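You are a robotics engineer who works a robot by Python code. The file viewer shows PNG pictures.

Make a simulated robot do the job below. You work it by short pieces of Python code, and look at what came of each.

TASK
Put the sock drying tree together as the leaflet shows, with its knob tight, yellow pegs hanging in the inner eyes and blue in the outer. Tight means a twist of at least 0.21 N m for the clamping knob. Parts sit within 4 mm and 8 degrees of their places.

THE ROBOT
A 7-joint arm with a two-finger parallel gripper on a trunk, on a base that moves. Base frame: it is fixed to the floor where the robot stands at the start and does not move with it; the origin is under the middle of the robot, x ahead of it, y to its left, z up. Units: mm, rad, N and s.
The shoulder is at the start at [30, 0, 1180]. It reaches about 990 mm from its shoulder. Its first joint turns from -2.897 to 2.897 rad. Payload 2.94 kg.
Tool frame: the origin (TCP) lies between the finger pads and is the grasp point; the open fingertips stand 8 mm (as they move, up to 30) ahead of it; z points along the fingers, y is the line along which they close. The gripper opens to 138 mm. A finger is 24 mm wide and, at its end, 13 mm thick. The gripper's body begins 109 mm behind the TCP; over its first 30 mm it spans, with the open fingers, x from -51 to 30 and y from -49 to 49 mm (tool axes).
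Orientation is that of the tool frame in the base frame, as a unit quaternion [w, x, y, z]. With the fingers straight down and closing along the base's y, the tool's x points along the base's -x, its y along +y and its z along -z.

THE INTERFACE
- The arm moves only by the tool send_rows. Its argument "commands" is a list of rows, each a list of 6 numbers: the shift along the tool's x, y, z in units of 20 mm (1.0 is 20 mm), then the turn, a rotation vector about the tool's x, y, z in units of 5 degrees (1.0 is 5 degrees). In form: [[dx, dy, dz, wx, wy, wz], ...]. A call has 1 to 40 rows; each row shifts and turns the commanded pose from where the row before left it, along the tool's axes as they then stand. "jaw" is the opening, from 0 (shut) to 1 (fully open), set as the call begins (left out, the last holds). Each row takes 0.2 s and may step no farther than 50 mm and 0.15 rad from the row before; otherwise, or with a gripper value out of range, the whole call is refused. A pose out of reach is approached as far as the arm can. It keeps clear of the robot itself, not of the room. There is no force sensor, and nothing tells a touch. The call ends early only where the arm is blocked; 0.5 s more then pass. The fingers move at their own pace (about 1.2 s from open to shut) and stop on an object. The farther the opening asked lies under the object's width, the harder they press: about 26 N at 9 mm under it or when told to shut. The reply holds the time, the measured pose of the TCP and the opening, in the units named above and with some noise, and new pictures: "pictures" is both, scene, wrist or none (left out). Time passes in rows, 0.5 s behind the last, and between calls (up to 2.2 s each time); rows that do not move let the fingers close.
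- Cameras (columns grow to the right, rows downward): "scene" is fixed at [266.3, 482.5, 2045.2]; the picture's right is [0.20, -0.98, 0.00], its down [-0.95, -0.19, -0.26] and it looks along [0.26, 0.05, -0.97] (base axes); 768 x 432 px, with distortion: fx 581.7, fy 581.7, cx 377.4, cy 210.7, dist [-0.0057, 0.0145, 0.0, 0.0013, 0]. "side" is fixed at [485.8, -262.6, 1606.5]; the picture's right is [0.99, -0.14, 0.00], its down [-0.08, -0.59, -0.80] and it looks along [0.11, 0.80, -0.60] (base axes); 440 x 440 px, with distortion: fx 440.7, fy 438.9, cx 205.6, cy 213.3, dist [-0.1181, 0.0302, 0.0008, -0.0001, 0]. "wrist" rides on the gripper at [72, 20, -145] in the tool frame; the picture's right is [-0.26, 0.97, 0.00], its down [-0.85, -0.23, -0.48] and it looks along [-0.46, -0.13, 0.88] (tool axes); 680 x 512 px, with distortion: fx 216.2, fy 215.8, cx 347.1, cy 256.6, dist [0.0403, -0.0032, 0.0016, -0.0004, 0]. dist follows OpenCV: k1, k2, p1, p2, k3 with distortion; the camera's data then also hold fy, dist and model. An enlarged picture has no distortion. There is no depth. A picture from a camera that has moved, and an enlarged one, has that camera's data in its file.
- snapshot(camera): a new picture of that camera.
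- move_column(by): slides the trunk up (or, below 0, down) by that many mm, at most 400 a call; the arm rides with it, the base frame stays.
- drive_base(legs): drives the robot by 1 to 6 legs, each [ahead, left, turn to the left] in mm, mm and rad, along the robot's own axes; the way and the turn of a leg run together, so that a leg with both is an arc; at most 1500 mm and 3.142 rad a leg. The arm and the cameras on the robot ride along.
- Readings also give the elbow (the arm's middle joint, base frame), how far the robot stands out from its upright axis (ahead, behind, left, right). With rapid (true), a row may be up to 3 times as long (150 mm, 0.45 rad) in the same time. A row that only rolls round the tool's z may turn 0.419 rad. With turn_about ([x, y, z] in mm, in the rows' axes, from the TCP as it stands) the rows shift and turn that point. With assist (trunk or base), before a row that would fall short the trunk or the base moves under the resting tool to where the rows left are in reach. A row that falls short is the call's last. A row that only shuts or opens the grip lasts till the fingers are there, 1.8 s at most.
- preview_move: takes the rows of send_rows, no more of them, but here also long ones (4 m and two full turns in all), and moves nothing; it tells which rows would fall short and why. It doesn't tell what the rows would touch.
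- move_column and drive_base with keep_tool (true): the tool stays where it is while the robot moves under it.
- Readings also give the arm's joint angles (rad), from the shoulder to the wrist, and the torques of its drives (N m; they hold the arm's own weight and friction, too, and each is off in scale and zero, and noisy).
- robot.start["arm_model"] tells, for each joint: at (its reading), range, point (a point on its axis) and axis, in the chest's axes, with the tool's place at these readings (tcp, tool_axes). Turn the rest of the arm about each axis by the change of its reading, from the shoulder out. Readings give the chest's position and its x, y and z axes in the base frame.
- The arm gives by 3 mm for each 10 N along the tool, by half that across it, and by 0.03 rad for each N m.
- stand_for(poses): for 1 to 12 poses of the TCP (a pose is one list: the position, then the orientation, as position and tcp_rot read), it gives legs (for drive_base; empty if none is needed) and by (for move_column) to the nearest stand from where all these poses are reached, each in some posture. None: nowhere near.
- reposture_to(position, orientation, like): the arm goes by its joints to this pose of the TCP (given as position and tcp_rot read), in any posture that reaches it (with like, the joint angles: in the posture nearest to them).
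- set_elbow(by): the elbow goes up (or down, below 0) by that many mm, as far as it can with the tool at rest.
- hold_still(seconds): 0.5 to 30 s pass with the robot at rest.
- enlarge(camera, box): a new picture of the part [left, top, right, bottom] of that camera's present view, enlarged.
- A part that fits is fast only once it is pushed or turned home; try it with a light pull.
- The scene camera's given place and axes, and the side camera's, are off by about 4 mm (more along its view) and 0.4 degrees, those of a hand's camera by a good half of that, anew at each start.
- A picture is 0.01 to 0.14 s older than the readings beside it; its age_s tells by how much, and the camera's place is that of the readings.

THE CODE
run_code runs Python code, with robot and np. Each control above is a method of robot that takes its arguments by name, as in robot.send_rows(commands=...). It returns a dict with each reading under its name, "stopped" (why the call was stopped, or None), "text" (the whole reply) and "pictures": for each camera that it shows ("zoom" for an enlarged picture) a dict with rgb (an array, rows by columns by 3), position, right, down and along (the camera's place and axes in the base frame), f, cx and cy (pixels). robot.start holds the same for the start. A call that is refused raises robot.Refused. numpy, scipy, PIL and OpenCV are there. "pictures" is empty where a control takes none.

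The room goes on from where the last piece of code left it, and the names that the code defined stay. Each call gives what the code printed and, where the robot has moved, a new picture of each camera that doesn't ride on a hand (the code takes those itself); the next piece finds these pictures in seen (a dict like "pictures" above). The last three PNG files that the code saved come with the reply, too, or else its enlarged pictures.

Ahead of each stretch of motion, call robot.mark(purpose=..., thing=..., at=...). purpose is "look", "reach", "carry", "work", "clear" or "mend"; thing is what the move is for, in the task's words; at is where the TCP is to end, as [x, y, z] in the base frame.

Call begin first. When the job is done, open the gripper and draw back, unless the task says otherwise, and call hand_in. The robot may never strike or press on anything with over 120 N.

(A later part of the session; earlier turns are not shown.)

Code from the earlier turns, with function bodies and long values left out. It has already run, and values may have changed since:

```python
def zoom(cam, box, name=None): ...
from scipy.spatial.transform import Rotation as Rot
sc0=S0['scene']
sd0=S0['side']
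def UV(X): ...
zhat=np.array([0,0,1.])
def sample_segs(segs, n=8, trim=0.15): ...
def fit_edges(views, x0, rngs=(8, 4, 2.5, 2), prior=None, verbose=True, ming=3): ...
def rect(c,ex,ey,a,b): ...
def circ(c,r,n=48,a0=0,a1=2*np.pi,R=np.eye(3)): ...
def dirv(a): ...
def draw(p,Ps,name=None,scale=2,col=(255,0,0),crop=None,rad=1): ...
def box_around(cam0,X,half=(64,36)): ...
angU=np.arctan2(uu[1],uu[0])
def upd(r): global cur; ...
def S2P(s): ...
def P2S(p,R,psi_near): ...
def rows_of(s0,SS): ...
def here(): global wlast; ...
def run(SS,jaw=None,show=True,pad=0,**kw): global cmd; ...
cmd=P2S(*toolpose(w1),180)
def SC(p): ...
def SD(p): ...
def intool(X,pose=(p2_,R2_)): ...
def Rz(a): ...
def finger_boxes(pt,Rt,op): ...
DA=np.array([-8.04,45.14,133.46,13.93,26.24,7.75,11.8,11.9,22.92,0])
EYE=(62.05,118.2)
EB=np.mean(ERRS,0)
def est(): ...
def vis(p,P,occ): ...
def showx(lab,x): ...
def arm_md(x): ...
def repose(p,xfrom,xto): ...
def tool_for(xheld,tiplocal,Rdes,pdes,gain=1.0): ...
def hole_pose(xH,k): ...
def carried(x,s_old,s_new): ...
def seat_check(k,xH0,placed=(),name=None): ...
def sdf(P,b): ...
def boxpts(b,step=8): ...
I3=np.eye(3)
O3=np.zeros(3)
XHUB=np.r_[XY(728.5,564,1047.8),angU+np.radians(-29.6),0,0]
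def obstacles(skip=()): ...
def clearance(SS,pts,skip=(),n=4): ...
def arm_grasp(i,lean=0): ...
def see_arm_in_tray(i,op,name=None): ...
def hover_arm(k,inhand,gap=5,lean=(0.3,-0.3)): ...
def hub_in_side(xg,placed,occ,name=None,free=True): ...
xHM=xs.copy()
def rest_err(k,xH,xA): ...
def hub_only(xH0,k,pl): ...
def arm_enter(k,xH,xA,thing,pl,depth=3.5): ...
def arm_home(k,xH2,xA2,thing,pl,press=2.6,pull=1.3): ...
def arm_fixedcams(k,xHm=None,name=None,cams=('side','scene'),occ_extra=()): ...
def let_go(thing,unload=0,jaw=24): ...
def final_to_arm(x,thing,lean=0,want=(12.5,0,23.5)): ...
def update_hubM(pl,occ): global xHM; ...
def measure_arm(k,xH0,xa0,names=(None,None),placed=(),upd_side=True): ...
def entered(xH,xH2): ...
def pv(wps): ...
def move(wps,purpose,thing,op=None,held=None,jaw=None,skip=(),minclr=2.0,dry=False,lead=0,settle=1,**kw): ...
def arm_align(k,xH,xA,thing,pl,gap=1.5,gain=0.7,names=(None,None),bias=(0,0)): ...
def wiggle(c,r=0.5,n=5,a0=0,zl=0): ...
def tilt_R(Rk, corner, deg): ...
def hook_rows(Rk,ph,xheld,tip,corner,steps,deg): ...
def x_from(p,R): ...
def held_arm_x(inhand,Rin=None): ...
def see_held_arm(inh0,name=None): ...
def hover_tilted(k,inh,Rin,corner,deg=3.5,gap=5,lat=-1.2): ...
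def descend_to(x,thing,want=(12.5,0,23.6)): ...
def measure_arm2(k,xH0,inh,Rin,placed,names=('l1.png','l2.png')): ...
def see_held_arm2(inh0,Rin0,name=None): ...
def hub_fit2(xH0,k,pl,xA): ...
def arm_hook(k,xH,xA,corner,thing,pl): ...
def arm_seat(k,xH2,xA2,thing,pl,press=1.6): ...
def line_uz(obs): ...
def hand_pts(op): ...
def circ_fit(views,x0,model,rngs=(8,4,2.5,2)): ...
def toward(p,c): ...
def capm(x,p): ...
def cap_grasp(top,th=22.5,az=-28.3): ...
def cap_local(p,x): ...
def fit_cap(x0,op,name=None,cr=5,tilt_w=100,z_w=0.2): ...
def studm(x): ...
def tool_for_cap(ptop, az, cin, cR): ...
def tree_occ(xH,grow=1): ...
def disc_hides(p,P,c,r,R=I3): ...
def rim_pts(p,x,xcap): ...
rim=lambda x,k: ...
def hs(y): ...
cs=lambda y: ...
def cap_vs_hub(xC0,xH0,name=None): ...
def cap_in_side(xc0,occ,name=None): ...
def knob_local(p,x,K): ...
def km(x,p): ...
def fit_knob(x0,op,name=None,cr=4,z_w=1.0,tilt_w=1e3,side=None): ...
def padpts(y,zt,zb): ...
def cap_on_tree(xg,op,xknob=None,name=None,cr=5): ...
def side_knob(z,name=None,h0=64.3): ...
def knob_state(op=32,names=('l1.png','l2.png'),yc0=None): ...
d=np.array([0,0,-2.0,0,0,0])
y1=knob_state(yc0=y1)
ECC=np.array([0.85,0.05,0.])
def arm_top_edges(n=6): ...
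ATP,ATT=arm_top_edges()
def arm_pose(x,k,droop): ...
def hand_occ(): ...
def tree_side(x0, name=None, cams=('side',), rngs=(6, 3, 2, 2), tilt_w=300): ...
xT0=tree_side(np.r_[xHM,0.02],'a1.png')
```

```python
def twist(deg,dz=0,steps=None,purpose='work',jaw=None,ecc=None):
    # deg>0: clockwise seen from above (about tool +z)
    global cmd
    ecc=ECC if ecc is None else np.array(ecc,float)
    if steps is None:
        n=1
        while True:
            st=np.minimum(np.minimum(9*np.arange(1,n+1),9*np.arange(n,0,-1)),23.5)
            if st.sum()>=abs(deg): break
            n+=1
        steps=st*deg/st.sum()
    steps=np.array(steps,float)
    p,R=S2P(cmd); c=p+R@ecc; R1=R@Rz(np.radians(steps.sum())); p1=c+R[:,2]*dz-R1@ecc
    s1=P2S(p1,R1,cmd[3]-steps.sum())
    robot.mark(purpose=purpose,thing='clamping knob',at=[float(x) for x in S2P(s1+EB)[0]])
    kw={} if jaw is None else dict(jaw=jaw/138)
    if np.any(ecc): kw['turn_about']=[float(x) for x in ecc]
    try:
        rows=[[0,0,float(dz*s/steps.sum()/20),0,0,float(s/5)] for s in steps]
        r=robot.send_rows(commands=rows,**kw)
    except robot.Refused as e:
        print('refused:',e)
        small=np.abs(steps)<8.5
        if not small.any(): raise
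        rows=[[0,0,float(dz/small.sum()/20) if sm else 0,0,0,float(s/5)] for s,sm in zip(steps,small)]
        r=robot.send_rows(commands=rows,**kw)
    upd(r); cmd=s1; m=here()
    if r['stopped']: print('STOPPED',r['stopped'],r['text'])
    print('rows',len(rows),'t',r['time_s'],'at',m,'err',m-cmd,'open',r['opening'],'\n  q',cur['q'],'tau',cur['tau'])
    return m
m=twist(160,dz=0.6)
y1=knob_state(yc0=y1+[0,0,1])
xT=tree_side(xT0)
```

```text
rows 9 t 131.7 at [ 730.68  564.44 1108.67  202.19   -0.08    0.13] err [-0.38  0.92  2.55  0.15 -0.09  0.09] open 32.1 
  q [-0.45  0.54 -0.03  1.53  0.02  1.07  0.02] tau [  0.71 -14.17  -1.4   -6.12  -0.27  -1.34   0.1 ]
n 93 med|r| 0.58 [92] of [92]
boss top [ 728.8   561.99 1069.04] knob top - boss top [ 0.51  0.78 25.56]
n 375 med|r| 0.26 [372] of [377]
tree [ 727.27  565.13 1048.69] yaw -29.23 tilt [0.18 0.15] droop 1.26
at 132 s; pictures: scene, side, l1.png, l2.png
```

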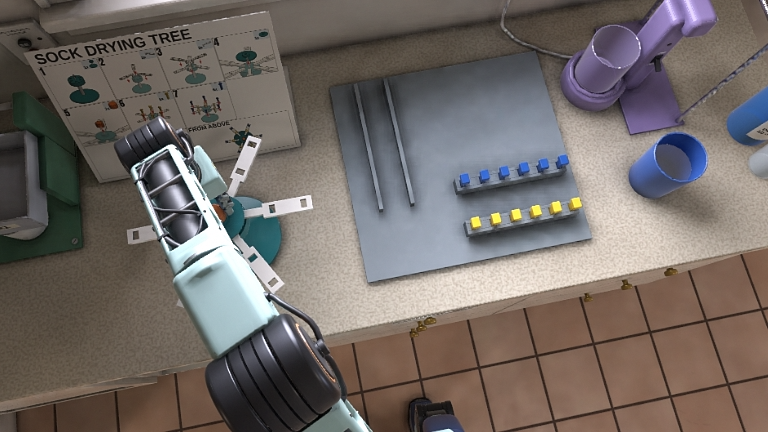

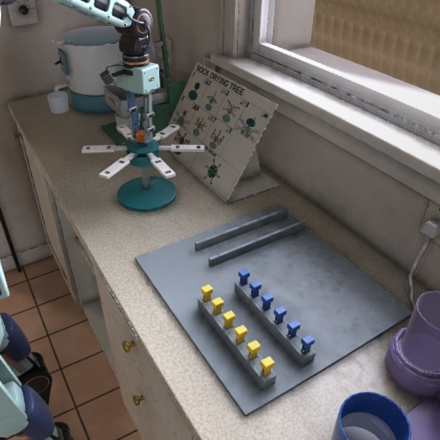

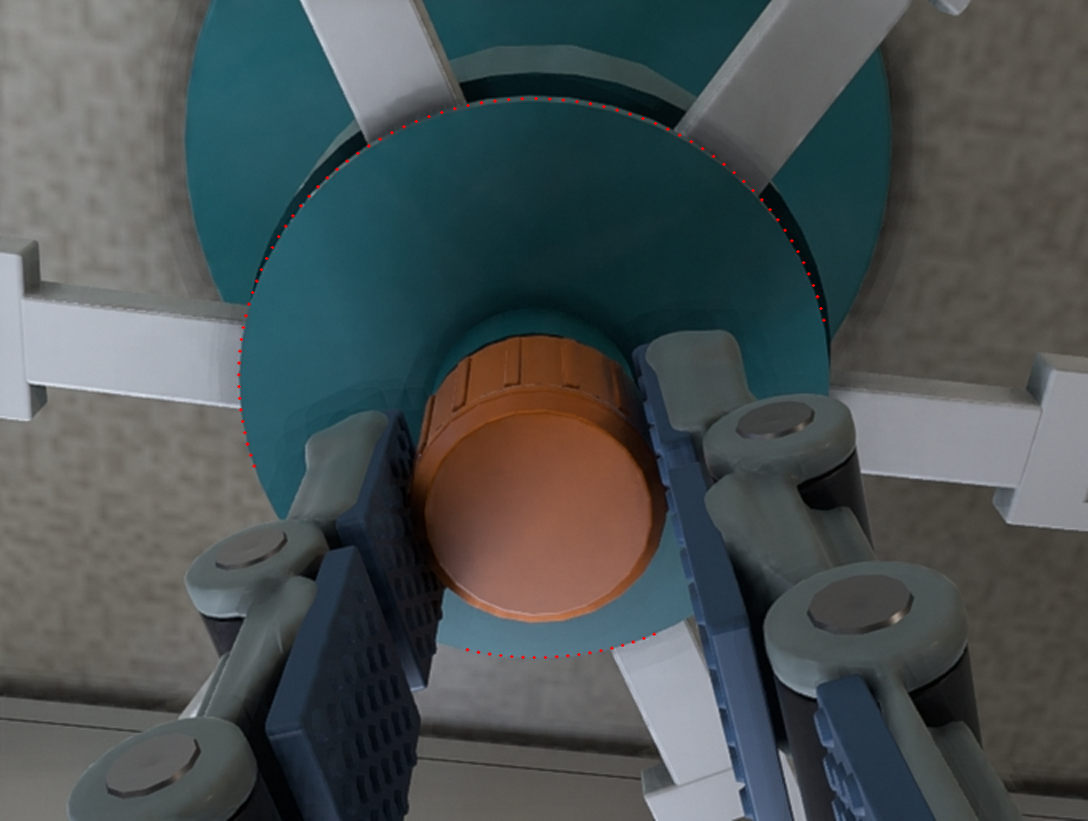

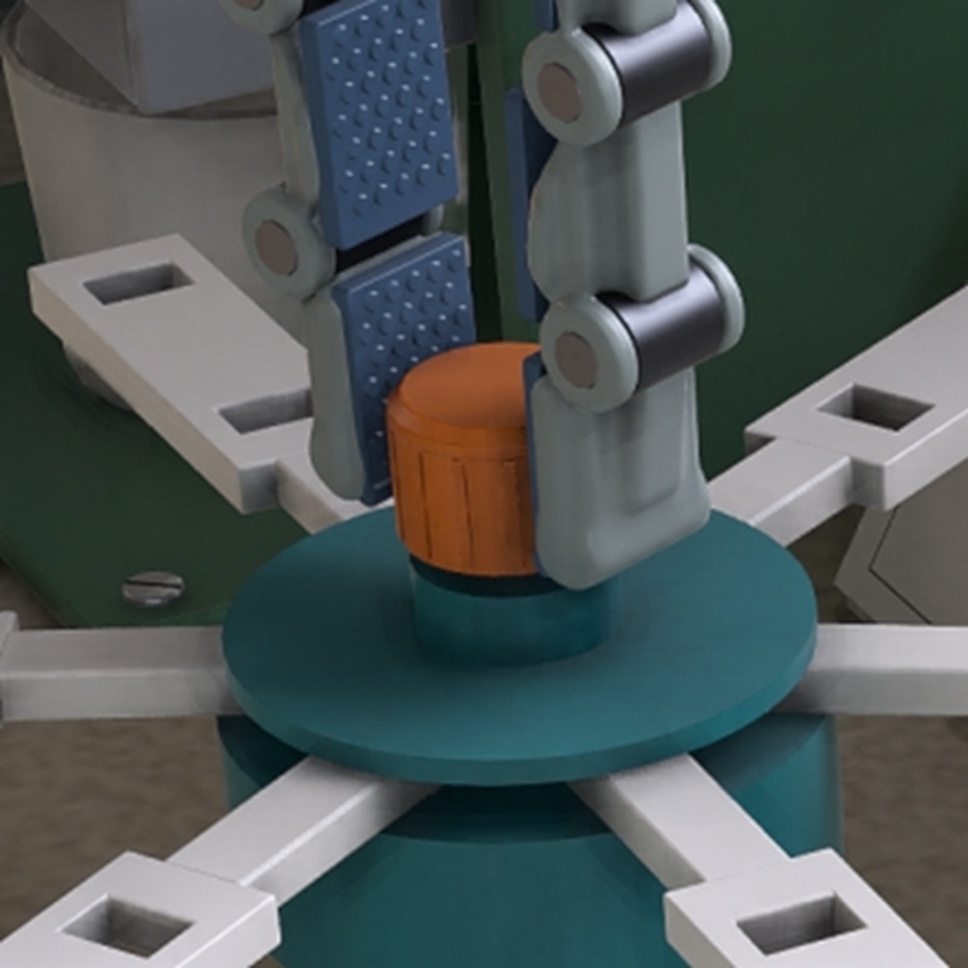

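```python
def kside(name=None):
    z=SD(zoom('side',box_around(sd0,XHUB[:3]+[0,0,30],(26,26))))
    a=toward(z,xHM[:3]); e=dirv(a+np.pi/2); c=xHM[:3]
    occ=finger_boxes(*S2P(est()),cur['op'])
    L=[circ(np.array([0,0,-22.1]),15.95,30,a-1.3,a+1.3),circ(O3,13.9,24,a+np.pi-1.2,a+np.pi+1.2)]; P2,T2=np.vstack([l[0] for l in L]),np.vstack([l[1] for l in L])
    k=vis(z,c+zhat*KH[0]+P2,occ)
    g=lambda y:(z,(c+e*y[0]+zhat*y[1]+P2)[k],T2[k])
    y=fit_edges([g],[-0.5,KH[0]],rngs=(5,3,2,2),ming=2,verbose=False); KH[0]=y[1]
    if name: draw(z,g(y)[1],name,scale=1.6)
    print('knob lateral %.2f top above hub %.2f'%tuple(y),'n',k.sum()); return y
KH=[48.8]
kside('a1.png')
print(cur['r']["joints allow a turn about the tool's z of"])
m=twist(160,dz=0.5)
kside('a2.png')
y1=knob_state(yc0=y1,names=('l1.png',None))
xT=tree_side(xT0); print(cur['r']["joints allow a turn about the tool's z of"])
```

```text
knob lateral 0.10 top above hub 49.44 n 21
[3.665, -3.665]
rows 9 t 133.8 at [ 726.35  563.6  1106.88   42.17    0.23    0.19] err [-3.24  0.88  1.26  0.12  0.22  0.15] open 32.1 
  q [-0.85  0.61 -0.61  1.54  0.38  1.1   2.56] tau [  1.24 -13.49  -2.52  -4.87  -0.15  -0.87   0.08]
knob lateral 0.08 top above hub 48.93 n 33
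n 89 med|r| 0.38 [88] of [91]
boss top [ 729.99  562.3  1069.66] knob top - boss top [-0.43  0.55 24.43]
n 370 med|r| 0.26 [367] of [373]
tree [ 727.29  565.1  1048.69] yaw -29.24 tilt [0.18 0.15] droop 1.25
[0.873, -6.283]
at 134 s; pictures: scene, side, a1.png, a2.png, l1.png
```

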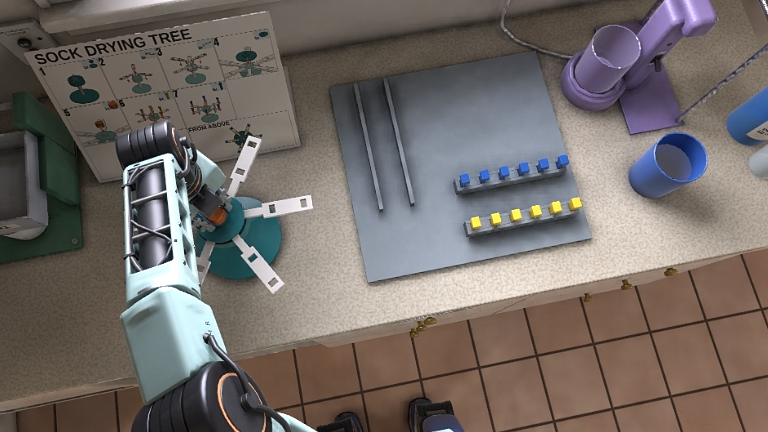

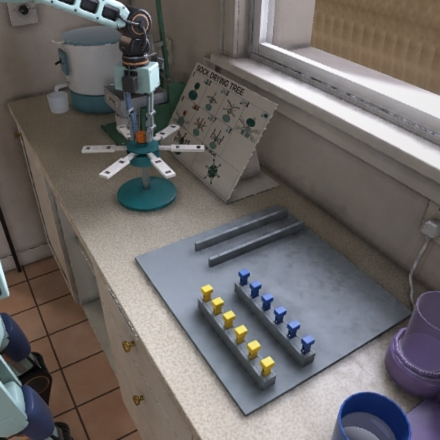

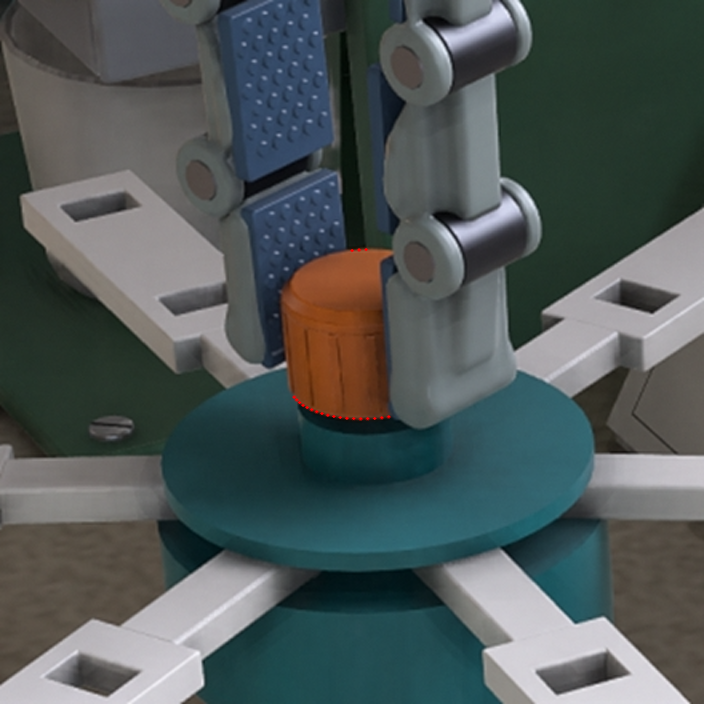

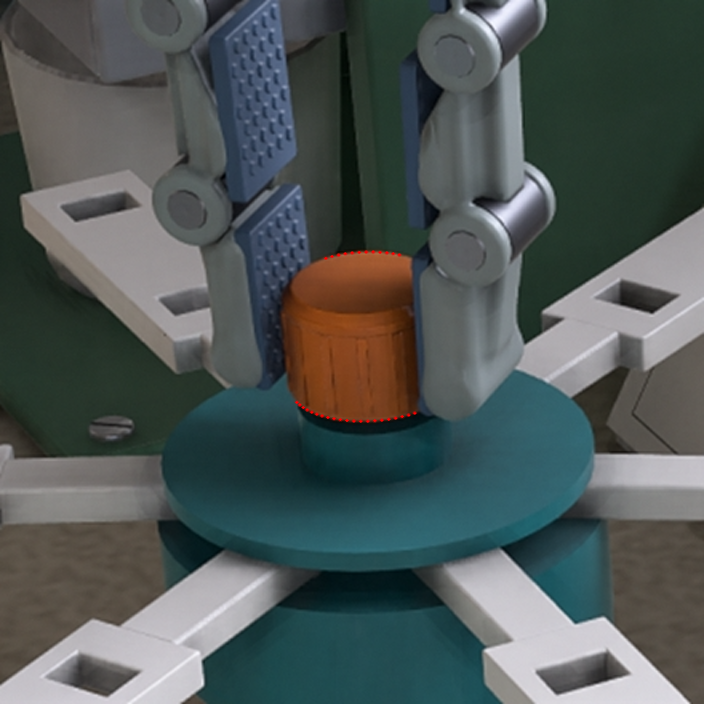

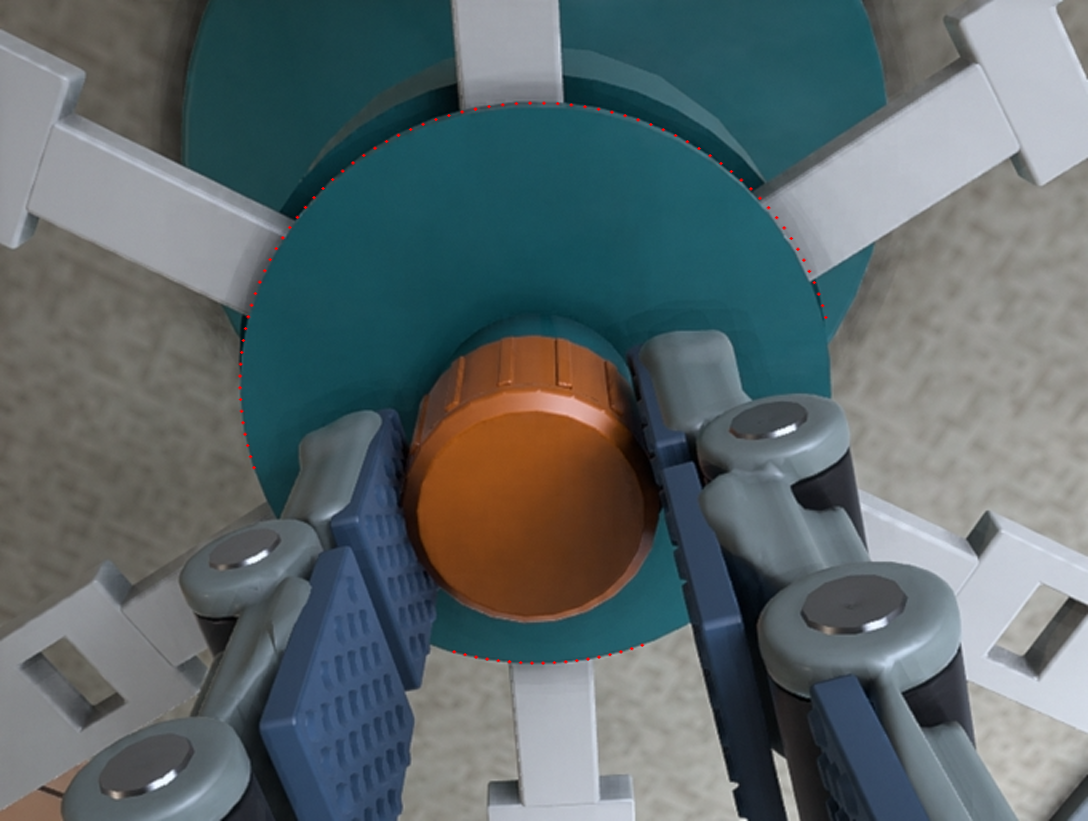

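```python
def rewind(deg,shift=(0,0,0),jaw=46):
    global cmd
    n=1
    while True:
        st=np.minimum(np.minimum(12*np.arange(1,n+1),9*np.arange(n,0,-1)),23.8)
        if st.sum()>=deg: break
        n+=1
    st=st*deg/st.sum()
    s1=cmd+np.r_[shift,0,0,0]
    rows=[[0.]*6]
    if np.any(shift): rows+=rows_of(cmd,[s1])
    rows+=[[0,0,0,0,0,float(-s/5)] for s in st]
    s2=s1+[0,0,0,deg,0,0]
    robot.mark(purpose='reach',thing='clamping knob',at=[float(x) for x in S2P(s2+EB)[0]])
    r=robot.send_rows(commands=rows,jaw=jaw/138); upd(r); cmd=s2; m=here()
    if r['stopped']: print('STOPPED',r['stopped'],r['text'])
    print('rows',len(rows),'t',r['time_s'],'at',m,'err',m-cmd,'open',r['opening'],'\n  q',cur['q'],'tau',cur['tau'])
pt,Rt=S2P(cmd); sh=UV(Rt@ECC); sh[2]=1.6; print(sh)
rewind(330,sh)
kside()
pt,Rt=S2P(est()); xk=fit_knob(np.r_[pt+Rt@[0,0,9],0,0,0],46,'a1.png')
```

```text
[0.66 0.53 1.6 ]
rows 18 t 138.3 at [ 727.46  564.24 1105.11  371.93    0.1    -0.14] err [-2.8   0.99 -2.11 -0.12  0.1  -0.18] open 46.2 
  q [ 0.    0.62  0.63  1.54 -0.39  1.11 -2.64] tau [ -0.35 -17.65   2.92  -6.62  -0.03   0.04   0.13]
knob lateral 0.03 top above hub 48.94 n 29
n 172 med|r| 0.31 [168] of [168]
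knob uvz [ 728.23  563.59 1097.97] yaw -22.35 tilt about u,v [-0.    0.02]
in tool [-1.03 -1.03  7.07]
at 138 s; pictures: scene, side, a1.png
```

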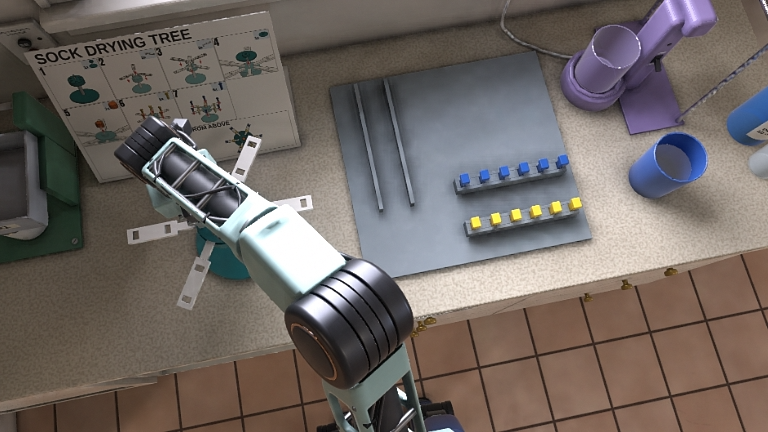

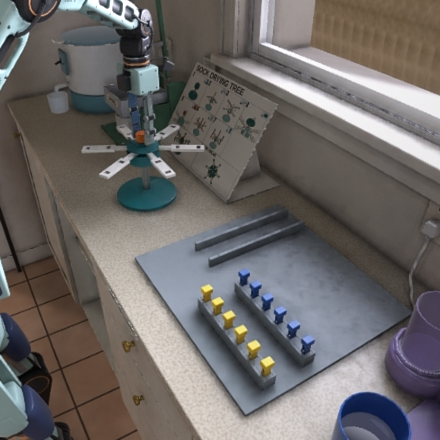

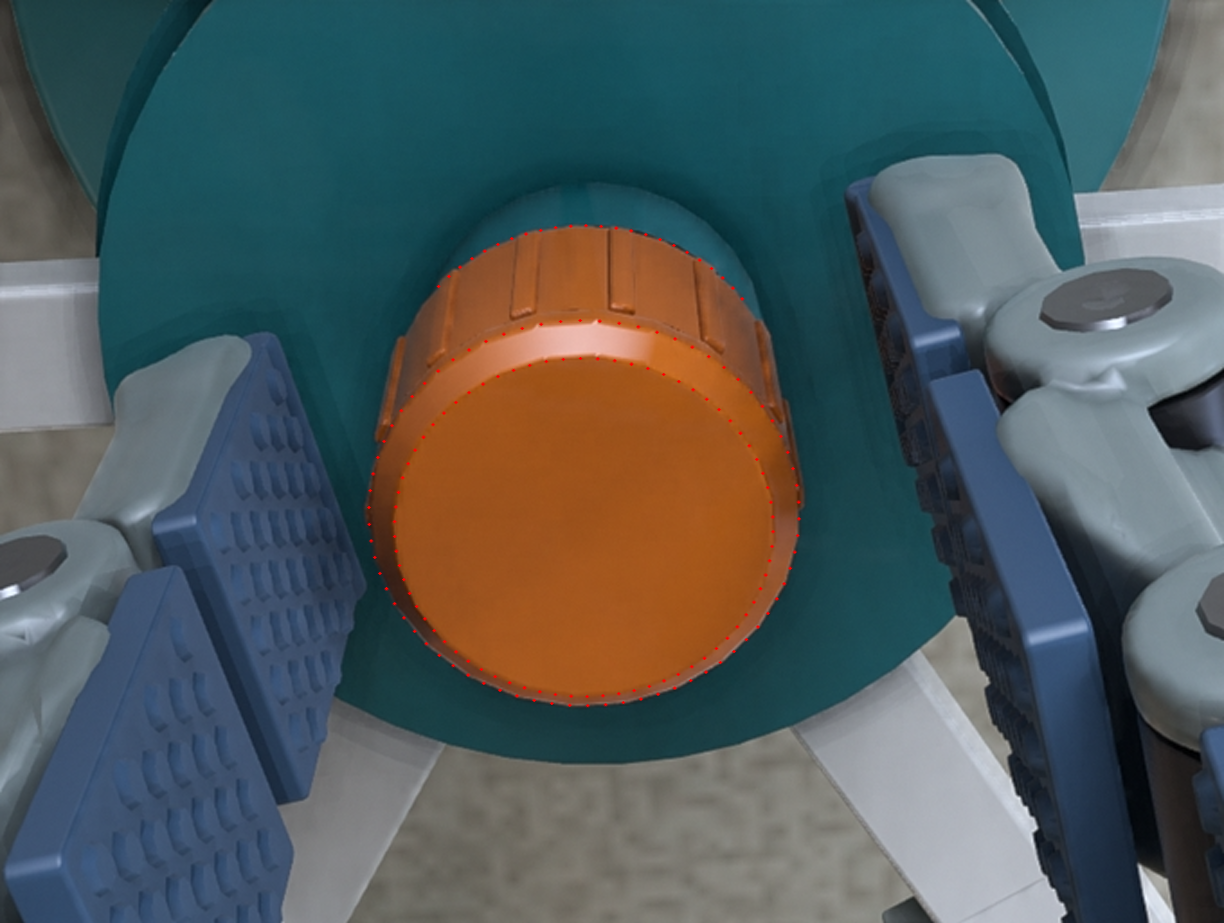

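```python
def regrip(xk,zt=9.2):
    pt,Rt=S2P(est()); d=UV(xk[:3]-(pt+Rt@[0,0,zt])); s1=cmd+np.r_[d,0,0,0]
    robot.mark(purpose='reach',thing='clamping knob',at=[float(x) for x in S2P(s1+EB)[0]])
    run([s1],show=False); run([s1],jaw=0)
regrip(xk)
pt,Rt=S2P(est()); xk=fit_knob(np.r_[pt+Rt@[0,0,9.2],0,0,0],32)
ECC=np.r_[intool(xk[:3],(pt,Rt))[:2],0]*[1,0,0]; print(ECC)
if abs(ECC[0])<0.3: ECC*=0
m=twist(330,dz=2.2)
kside('a2.png'); xT=tree_side(xT0)
```

```text
rows 1 t 139.6 at [ 727.05  566.12 1107.6   371.73    0.11   -0.13] err [-1.99  2.07 -1.74 -0.32  0.11 -0.17] open 32.1 
  q [ 0.    0.61  0.63  1.54 -0.39  1.11 -2.63] tau [ -0.35 -17.18   3.68  -7.19   0.09  -0.1    0.02] chest z 1228.2
n 132 med|r| 0.37 [128] of [128]
knob uvz [ 728.06  563.31 1097.83] yaw -22.35 tilt about u,v [0.01 0.04]
in tool [-0.23  0.24  9.34]
[-0.23  0.    0.  ]
rows 16 t 143.2 at [ 726.91  565.58 1106.74   41.87    0.21    0.11] err [-2.13  1.53 -0.4  -0.18  0.21  0.07] open 32.1 
  q [-0.85  0.61 -0.6   1.54  0.37  1.1   2.57] tau [  0.31 -14.44  -2.33  -5.48   0.32  -0.03   0.1 ]
knob lateral 0.07 top above hub 47.77 n 34
n 369 med|r| 0.26 [366] of [371]
tree [ 727.28  565.12 1048.69] yaw -29.24 tilt [0.18 0.15] droop 1.25
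at 143 s; pictures: scene, side, a2.png
```

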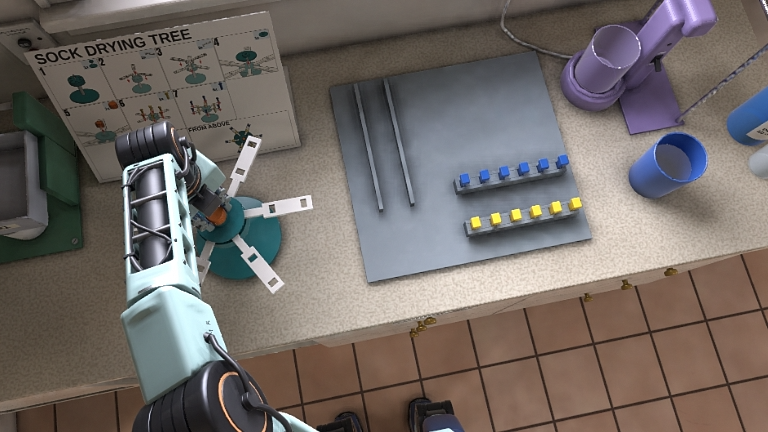

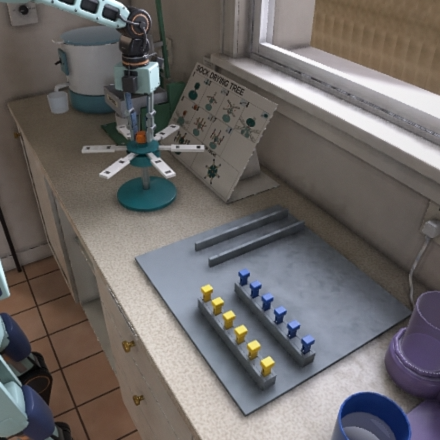

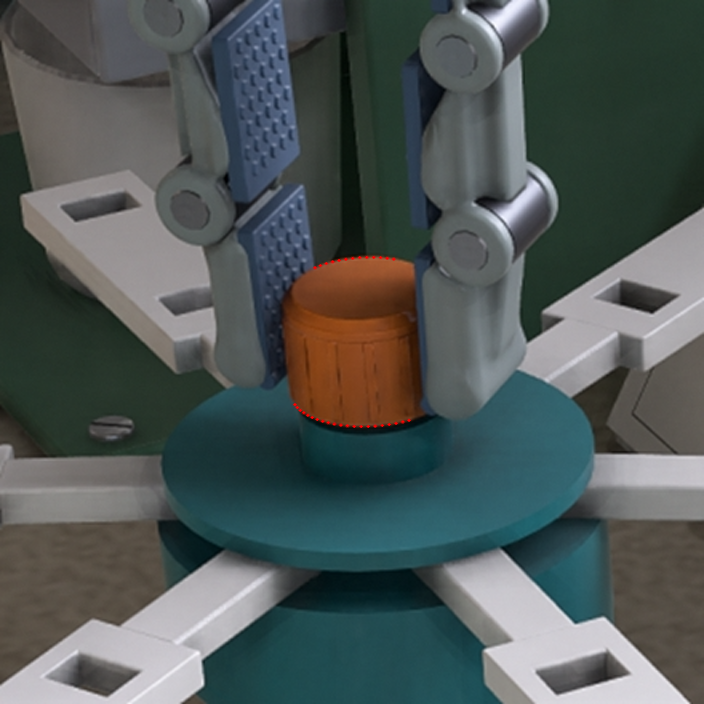

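```python
def boss_side(name=None):
    z=SD(zoom('side',box_around(sd0,XHUB[:3]+[0,0,26],(14,14))))
    a=toward(z,xHM[:3]); e=dirv(a+np.pi/2); c=xHM[:3]
    out=[]
    for r_,h in ((15,23.9),(15.95,KH[0]-22.1),(15,12.9)):
        P2,T2=circ(O3,r_,20,a-0.7,a+0.5); g=lambda y:(z,c+zhat*y[0]+P2,T2)
        y=fit_edges([g],[h],rngs=(3,2,2),ming=1.5,verbose=False); out.append((y[0],g(y)[1]))
    if name: draw(z,[o[1] for o in out],name,scale=2)
    print('boss top, knob bottom, boss foot',[round(o[0],2) for o in out])
boss_side('a1.png')
rewind(330,(0,0,1.0))
pt,Rt=S2P(est()); xk=fit_knob(np.r_[pt+Rt@[0,0,9],0,0,0],46)
```

```text
boss top, knob bottom, boss foot [np.float64(23.39), np.float64(25.66), np.float64(12.28)]
rows 18 t 147.5 at [ 726.48  567.14 1105.25  371.93   -0.01   -0.22] err [-2.56  3.09 -2.89 -0.11 -0.01 -0.26] open 45.9 
  q [ 0.    0.62  0.64  1.54 -0.4   1.11 -2.63] tau [  0.14 -17.43   2.92  -6.32   0.04  -0.03   0.14]
n 172 med|r| 0.28 [168] of [168]
knob uvz [ 728.79  562.36 1098.08] yaw -22.35 tilt about u,v [0.01 0.02]
in tool [0.29 1.32 7.89]
at 147 s; pictures: scene, side, a1.png
```

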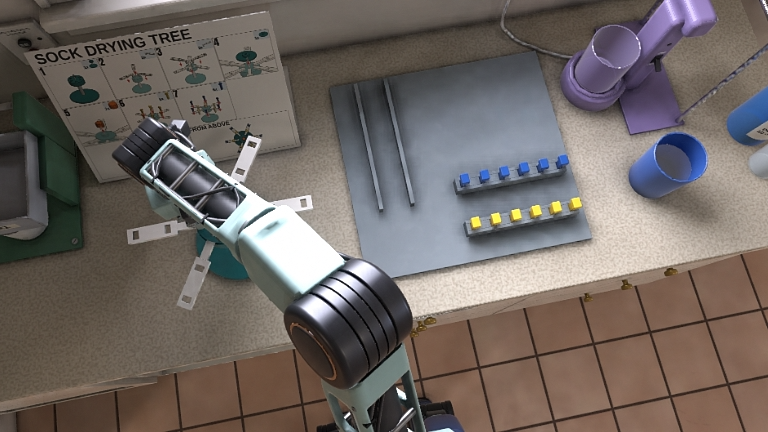

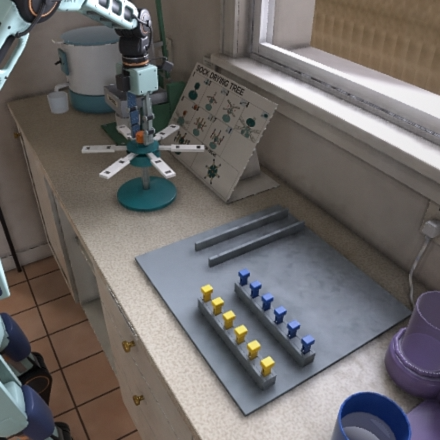

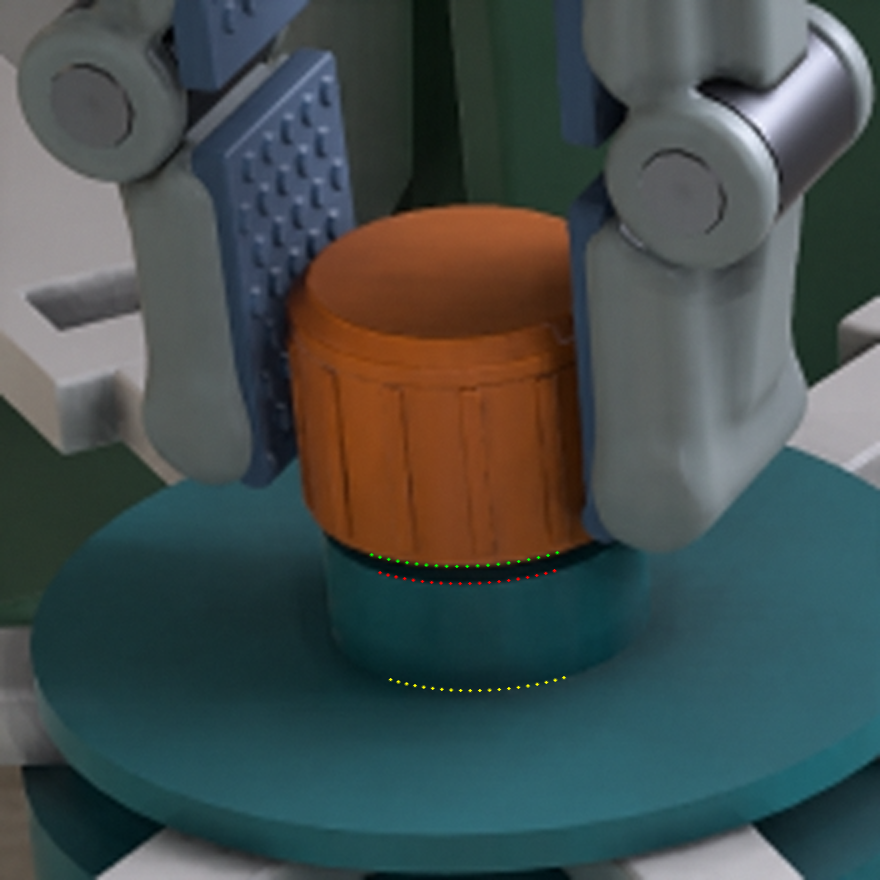

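```python
regrip(xk)
pt,Rt=S2P(est()); xk=fit_knob(np.r_[pt+Rt@[0,0,9.2],0,0,0],32)
ECC=np.r_[intool(xk[:3],(pt,Rt))[:2],0]*[1,0,0]; print(ECC)
if abs(ECC[0])<0.3: ECC*=0
print(robot.preview_move(commands=[[0,0,0,0,0,4.5]]*16)['text'])
m=twist(360,dz=2.2)
KH[0]-=1.2; kside(); boss_side('a1.png'); xT=tree_side(xT0); print(cur['r']["joints allow a turn about the tool's z of"])
```

```text
rows 1 t 148.8 at [ 727.06  564.87 1106.5   371.82   -0.11   -0.1 ] err [-2.54  2.04 -2.96 -0.22 -0.12 -0.14] open 32.0 
  q [ 0.01  0.62  0.64  1.54 -0.39  1.11 -2.63] tau [  1.39 -17.37   2.11  -5.97  -0.4    0.45   0.05] chest z 1228.4
n 132 med|r| 0.34 [128] of [128]
knob uvz [ 728.7   562.13 1098.04] yaw -22.35 tilt about u,v [0.   0.03]
in tool [-0.14  0.21  9.25]
[-0.14  0.    0.  ]
every row is in reach
rows 18 t 152.8 at [ 727.74  564.07 1105.36   11.81    0.09    0.25] err [-1.86  1.25 -1.89 -0.24  0.08  0.21] open 32.0 
  q [-0.97  0.67 -0.81  1.54  0.52  1.15  2.99] tau [  0.77 -16.56  -4.66  -7.03  -0.23  -0.24   0.12]
knob lateral 0.08 top above hub 46.54 n 14
boss top, knob bottom, boss foot [np.float64(23.91), np.float64(24.43), np.float64(12.3)]
n 380 med|r| 0.25 [377] of [383]
tree [ 727.25  565.1  1048.69] yaw -29.22 tilt [0.18 0.16] droop 1.25
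[0.349, -6.283]
at 153 s; pictures: scene, side, a1.png
```

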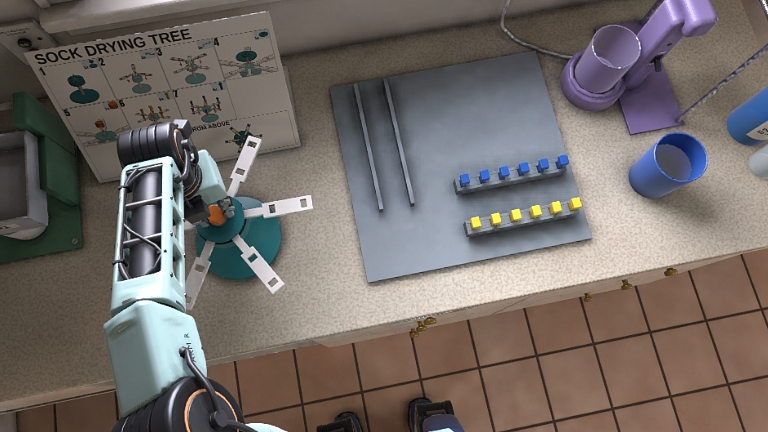

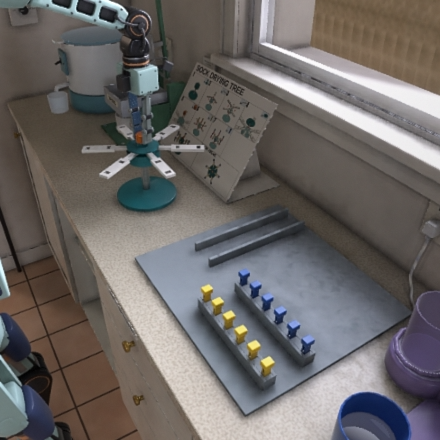

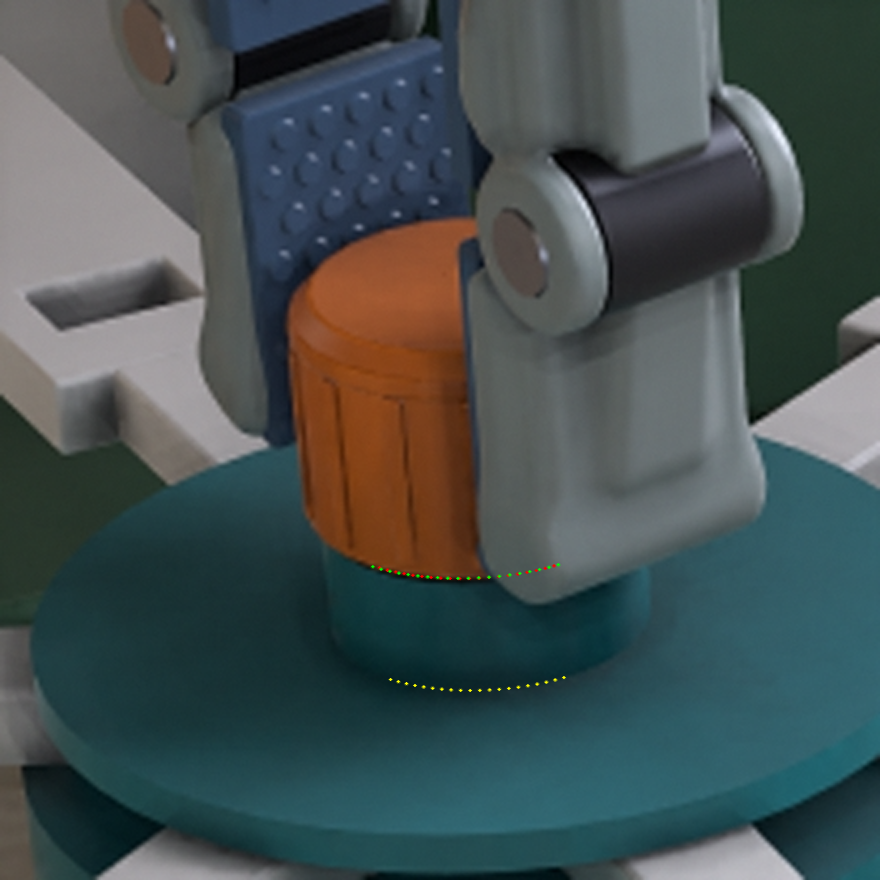

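```python
rewind(365,(0,0,1.0))
pt,Rt=S2P(est()); xk=fit_knob(np.r_[pt+Rt@[0,0,9],0,0,0],46)
regrip(xk)
pt,Rt=S2P(est()); xk=fit_knob(np.r_[pt+Rt@[0,0,9.2],0,0,0],32)
ECC=np.r_[intool(xk[:3],(pt,Rt))[:2],0]*[1,0,0]; print(ECC)
if abs(ECC[0])<0.3: ECC*=0
m=twist(200,dz=2.6)
KH[0]-=0.7; kside(); boss_side('a1.png'); xT=tree_side(xT0); print(cur['r']["joints allow a turn about the tool's z of"])
```

```text
rows 19 t 157.5 at [ 727.98  563.35 1105.03  376.87    0.1    -0.01] err [-1.62  0.52 -3.23 -0.17  0.09 -0.05] open 46.1 
  q [-0.06  0.59  0.54  1.54 -0.33  1.09 -2.77] tau [ -0.36 -17.09   2.37  -7.13  -0.11   0.08   0.1 ]
n 172 med|r| 0.30 [168] of [168]
knob uvz [ 728.37  563.83 1097.08] yaw -22.35 tilt about u,v [-0.    0.04]
in tool [ 0.03 -1.52  9.  ]
rows 1 t 158.6 at [ 727.37  565.62 1106.44  376.74    0.16    0.01] err [-1.81  1.33 -2.01 -0.31  0.16 -0.03] open 31.7 
  q [-0.06  0.59  0.54  1.54 -0.33  1.09 -2.77] tau [  0.81 -16.36   1.74  -5.24  -0.19   0.51   0.05] chest z 1228.3
n 135 med|r| 0.30 [131] of [131]
knob uvz [ 728.    563.51 1095.92] yaw -22.35 tilt about u,v [-0.    0.06]
in tool [-0.44  0.19 10.36]
[-0.44  0.    0.  ]
rows 11 t 161.2 at [ 727.61  563.38 1105.4   176.75   -0.21   -0.01] err [-0.7  -0.8  -0.45 -0.3  -0.21 -0.05] open 31.7 
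  q [-0.58  0.55 -0.2   1.54  0.12  1.07  0.4 ] tau [ -0.89 -16.42  -0.78  -7.5    0.52  -0.95   0.11]
knob lateral 0.03 top above hub 45.80 n 11
boss top, knob bottom, boss foot [np.float64(23.73), np.float64(23.71), np.float64(12.33)]
n 389 med|r| 0.25 [386] of [393]
tree [ 727.25  565.13 1048.69] yaw -29.22 tilt [0.18 0.15] droop 1.26
[3.142, -4.189]
at 161 s; pictures: scene, side, a1.png
```

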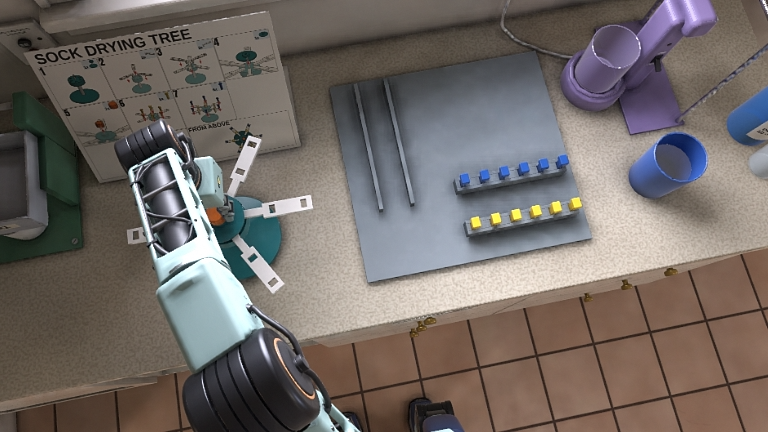

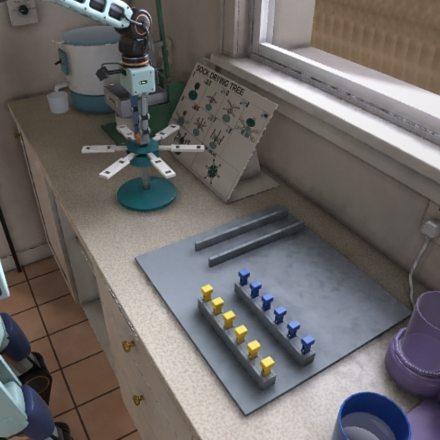

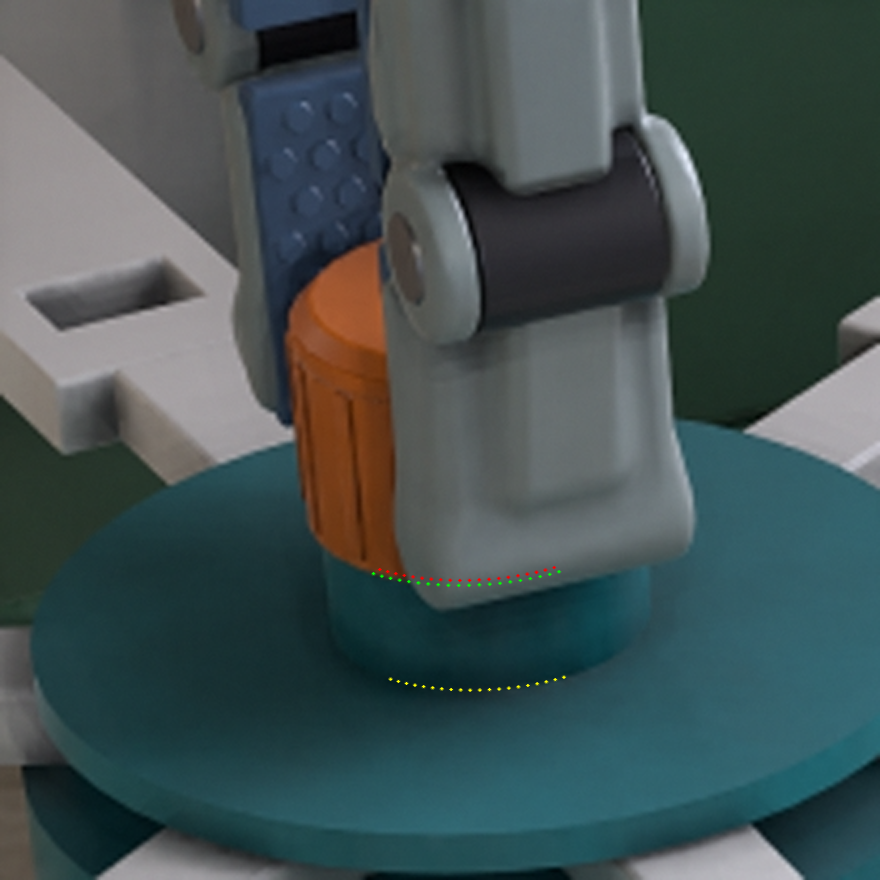

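```python
r=robot.snapshot(camera='wrist'); print([k for k in r.keys()])
def tstep(deg,dz=0.):
    m=twist(deg,dz=dz,steps=[deg/2,deg/2] if deg<=30 else None)
    x=tree_side(xT0); return cur['tau'][6],np.degrees(x[3]-xT0[3])
tq,dy=tstep(45,1.5); print('->',tq,dy)
for i in range(5):
    if tq>0.22 or abs(dy)>0.4: break
    tq,dy=tstep(18,0.1); print('->',tq,dy)
kside('a1.png')
```

```text
['stopped', 'text', 'taken', 'pictures']
rows 4 t 162.4 at [ 726.91  564.65 1105.04  131.52   -0.17    0.1 ] err [-1.54  0.16  0.69 -0.52 -0.18  0.06] open 31.7 
  q [-0.69  0.56 -0.36  1.54  0.22  1.08  1.11] tau [  0.29 -13.26  -1.85  -5.31  -0.09  -0.24   0.06]
n 372 med|r| 0.25 [369] of [378]
tree [ 727.24  564.98 1048.69] yaw -29.23 tilt [0.17 0.14] droop 1.21
-> 0.06 -0.027284823678510893
rows 2 t 163.1 at [ 726.05  564.58 1105.4   113.36   -0.09    0.18] err [-2.53  0.01  1.15 -0.69 -0.09  0.14] open 31.7 
  q [-0.73  0.58 -0.43  1.54  0.26  1.08  1.4 ] tau [  0.06 -13.84  -1.82  -5.14   0.09  -0.49   0.15]
n 366 med|r| 0.26 [363] of [369]
tree [ 727.25  565.   1048.69] yaw -29.24 tilt [0.16 0.13] droop 1.10
-> 0.15 -0.0329035858083501
rows 2 t 163.8 at [ 726.52  564.29 1105.61   95.62    0.03    0.19] err [-2.19 -0.31  1.45 -0.42  0.03  0.15] open 31.7 
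  q [-0.78  0.59 -0.49  1.54  0.3   1.09  1.68] tau [ -0.57 -12.95  -1.13  -4.95   0.4   -0.35   0.14]
n 361 med|r| 0.26 [358] of [364]
tree [ 727.26  565.05 1048.69] yaw -29.23 tilt [0.18 0.14] droop 0.95
-> 0.14 -0.02249199057037931
rows 2 t 164.5 at [ 727.53  564.38 1105.45   77.33   -0.04   -0.23] err [-1.31 -0.22  1.4  -0.72 -0.04 -0.27] open 31.7 
  q [-0.82  0.6  -0.56  1.54  0.34  1.1   1.97] tau [ -0.87 -13.9   -1.97  -5.11   0.34  -0.18   0.09]
n 364 med|r| 0.24 [361] of [368]
tree [ 727.24  565.01 1048.69] yaw -29.21 tilt [0.18 0.16] droop 0.82
-> 0.09 -0.00736802299946795
rows 2 t 165.2 at [ 727.77  565.06 1106.12   59.72    0.09    0.05] err [-1.21  0.51  2.17 -0.32  0.08  0.01] open 31.7 
  q [-0.88  0.62 -0.65  1.54  0.41  1.11  2.23] tau [ -0.32 -13.27  -2.83  -4.82   0.06  -0.02   0.07]
n 356 med|r| 0.23 [353] of [365]
tree [ 727.18  564.74 1048.69] yaw -29.26 tilt [0.15 0.12] droop 0.62
-> 0.07 -0.050960938872769194
rows 2 t 165.9 at [ 727.3   565.61 1106.31   41.43    0.31    0.15] err [-1.79  1.15  2.45 -0.62  0.31  0.11] open 31.7 
  q [-0.92  0.64 -0.72  1.55  0.46  1.12  2.52] tau [  0.17 -13.23  -3.21  -4.5   -0.07   0.09   0.16]
n 368 med|r| 0.23 [365] of [369]
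tree [ 727.16  564.76 1048.69] yaw -29.24 tilt [0.16 0.12] droop 0.45
-> 0.16 -0.03782206201768287
knob lateral 0.06 top above hub 45.37 n 34
at 166 s; pictures: scene, side, a1.png
```

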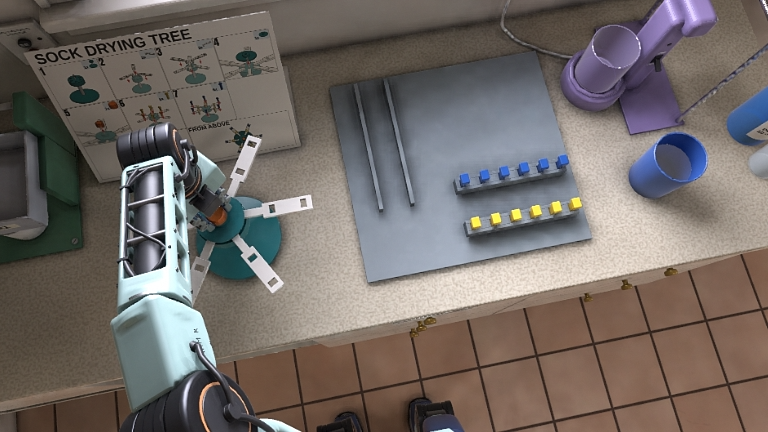

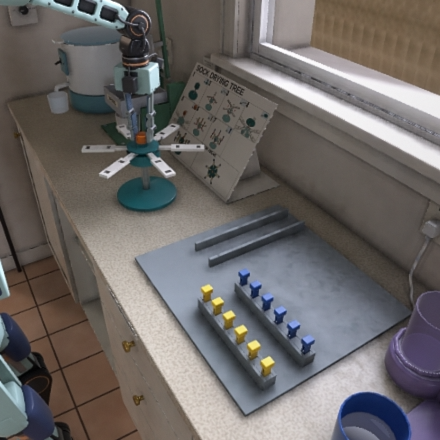

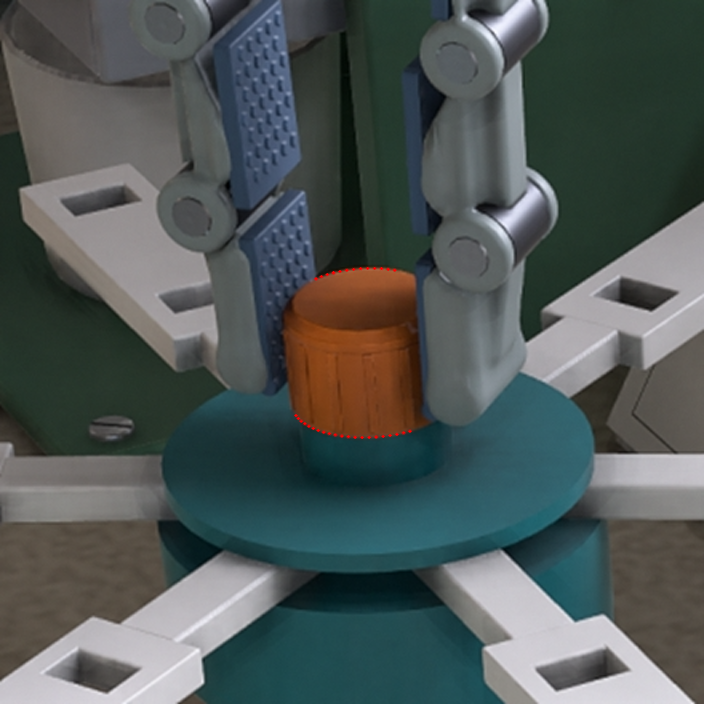

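```python
rewind(150,(0,0,3.2))
pt,Rt=S2P(est()); xk=fit_knob(np.r_[pt+Rt@[0,0,9],0,0,0],46)
regrip(xk,8.5)
pt,Rt=S2P(est()); xk=fit_knob(np.r_[pt+Rt@[0,0,9.2],0,0,0],32)
ECC=np.r_[intool(xk[:3],(pt,Rt))[:2],0]*[1,0,0]; print(ECC)
if abs(ECC[0])<0.3: ECC*=0
tq,dy=tstep(36,3.0); print('->',tq,dy)
```

```text
rows 10 t 168.6 at [ 727.9   565.69 1105.81  191.83    0.19   -0.04] err [-1.19  1.23 -1.24 -0.22  0.19 -0.08] open 45.5 
  q [-0.55  0.54 -0.15  1.54  0.09  1.06  0.16] tau [  0.27 -17.27  -0.97  -7.39   0.02   0.12   0.04]
n 167 med|r| 0.36 [163] of [168]
knob uvz [ 726.71  563.09 1094.89] yaw -22.35 tilt about u,v [-0.1  -0.28]
in tool [ 1.72 -0.56 10.  ]
rows 1 t 169.8 at [ 729.14  564.07 1103.08  191.68    0.16   -0.12] err [ 1.63  0.52 -2.49 -0.36  0.16 -0.16] open 31.7 
  q [-0.55  0.54 -0.15  1.55  0.09  1.05  0.16] tau [ -0.25 -17.65  -0.62  -6.86   0.03  -0.08   0.07] chest z 1227.1
n 133 med|r| 0.29 [129] of [130]
knob uvz [ 726.62  563.17 1095.17] yaw -22.35 tilt about u,v [-0.01  0.  ]
in tool [0.07 0.09 8.22]
[0.07 0.   0.  ]
rows 3 t 170.8 at [ 728.03  563.98 1103.57  155.43    0.13   -0.11] err [ 0.52  0.43  1.01 -0.61  0.12 -0.15] open 31.7 
  q [-0.64  0.56 -0.28  1.55  0.17  1.06  0.74] tau [ -0.01 -15.12  -1.46  -5.27   0.03  -0.27   0.05]
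n 388 med|r| 0.22 [385] of [393]
tree [ 727.1   564.72 1048.69] yaw -29.24 tilt [0.14 0.13] droop 0.20
-> 0.05 -0.038968128816190634
at 171 s; pictures: scene, side, 594_zoom.png, 599_zoom.png, 602_zoom.png
```

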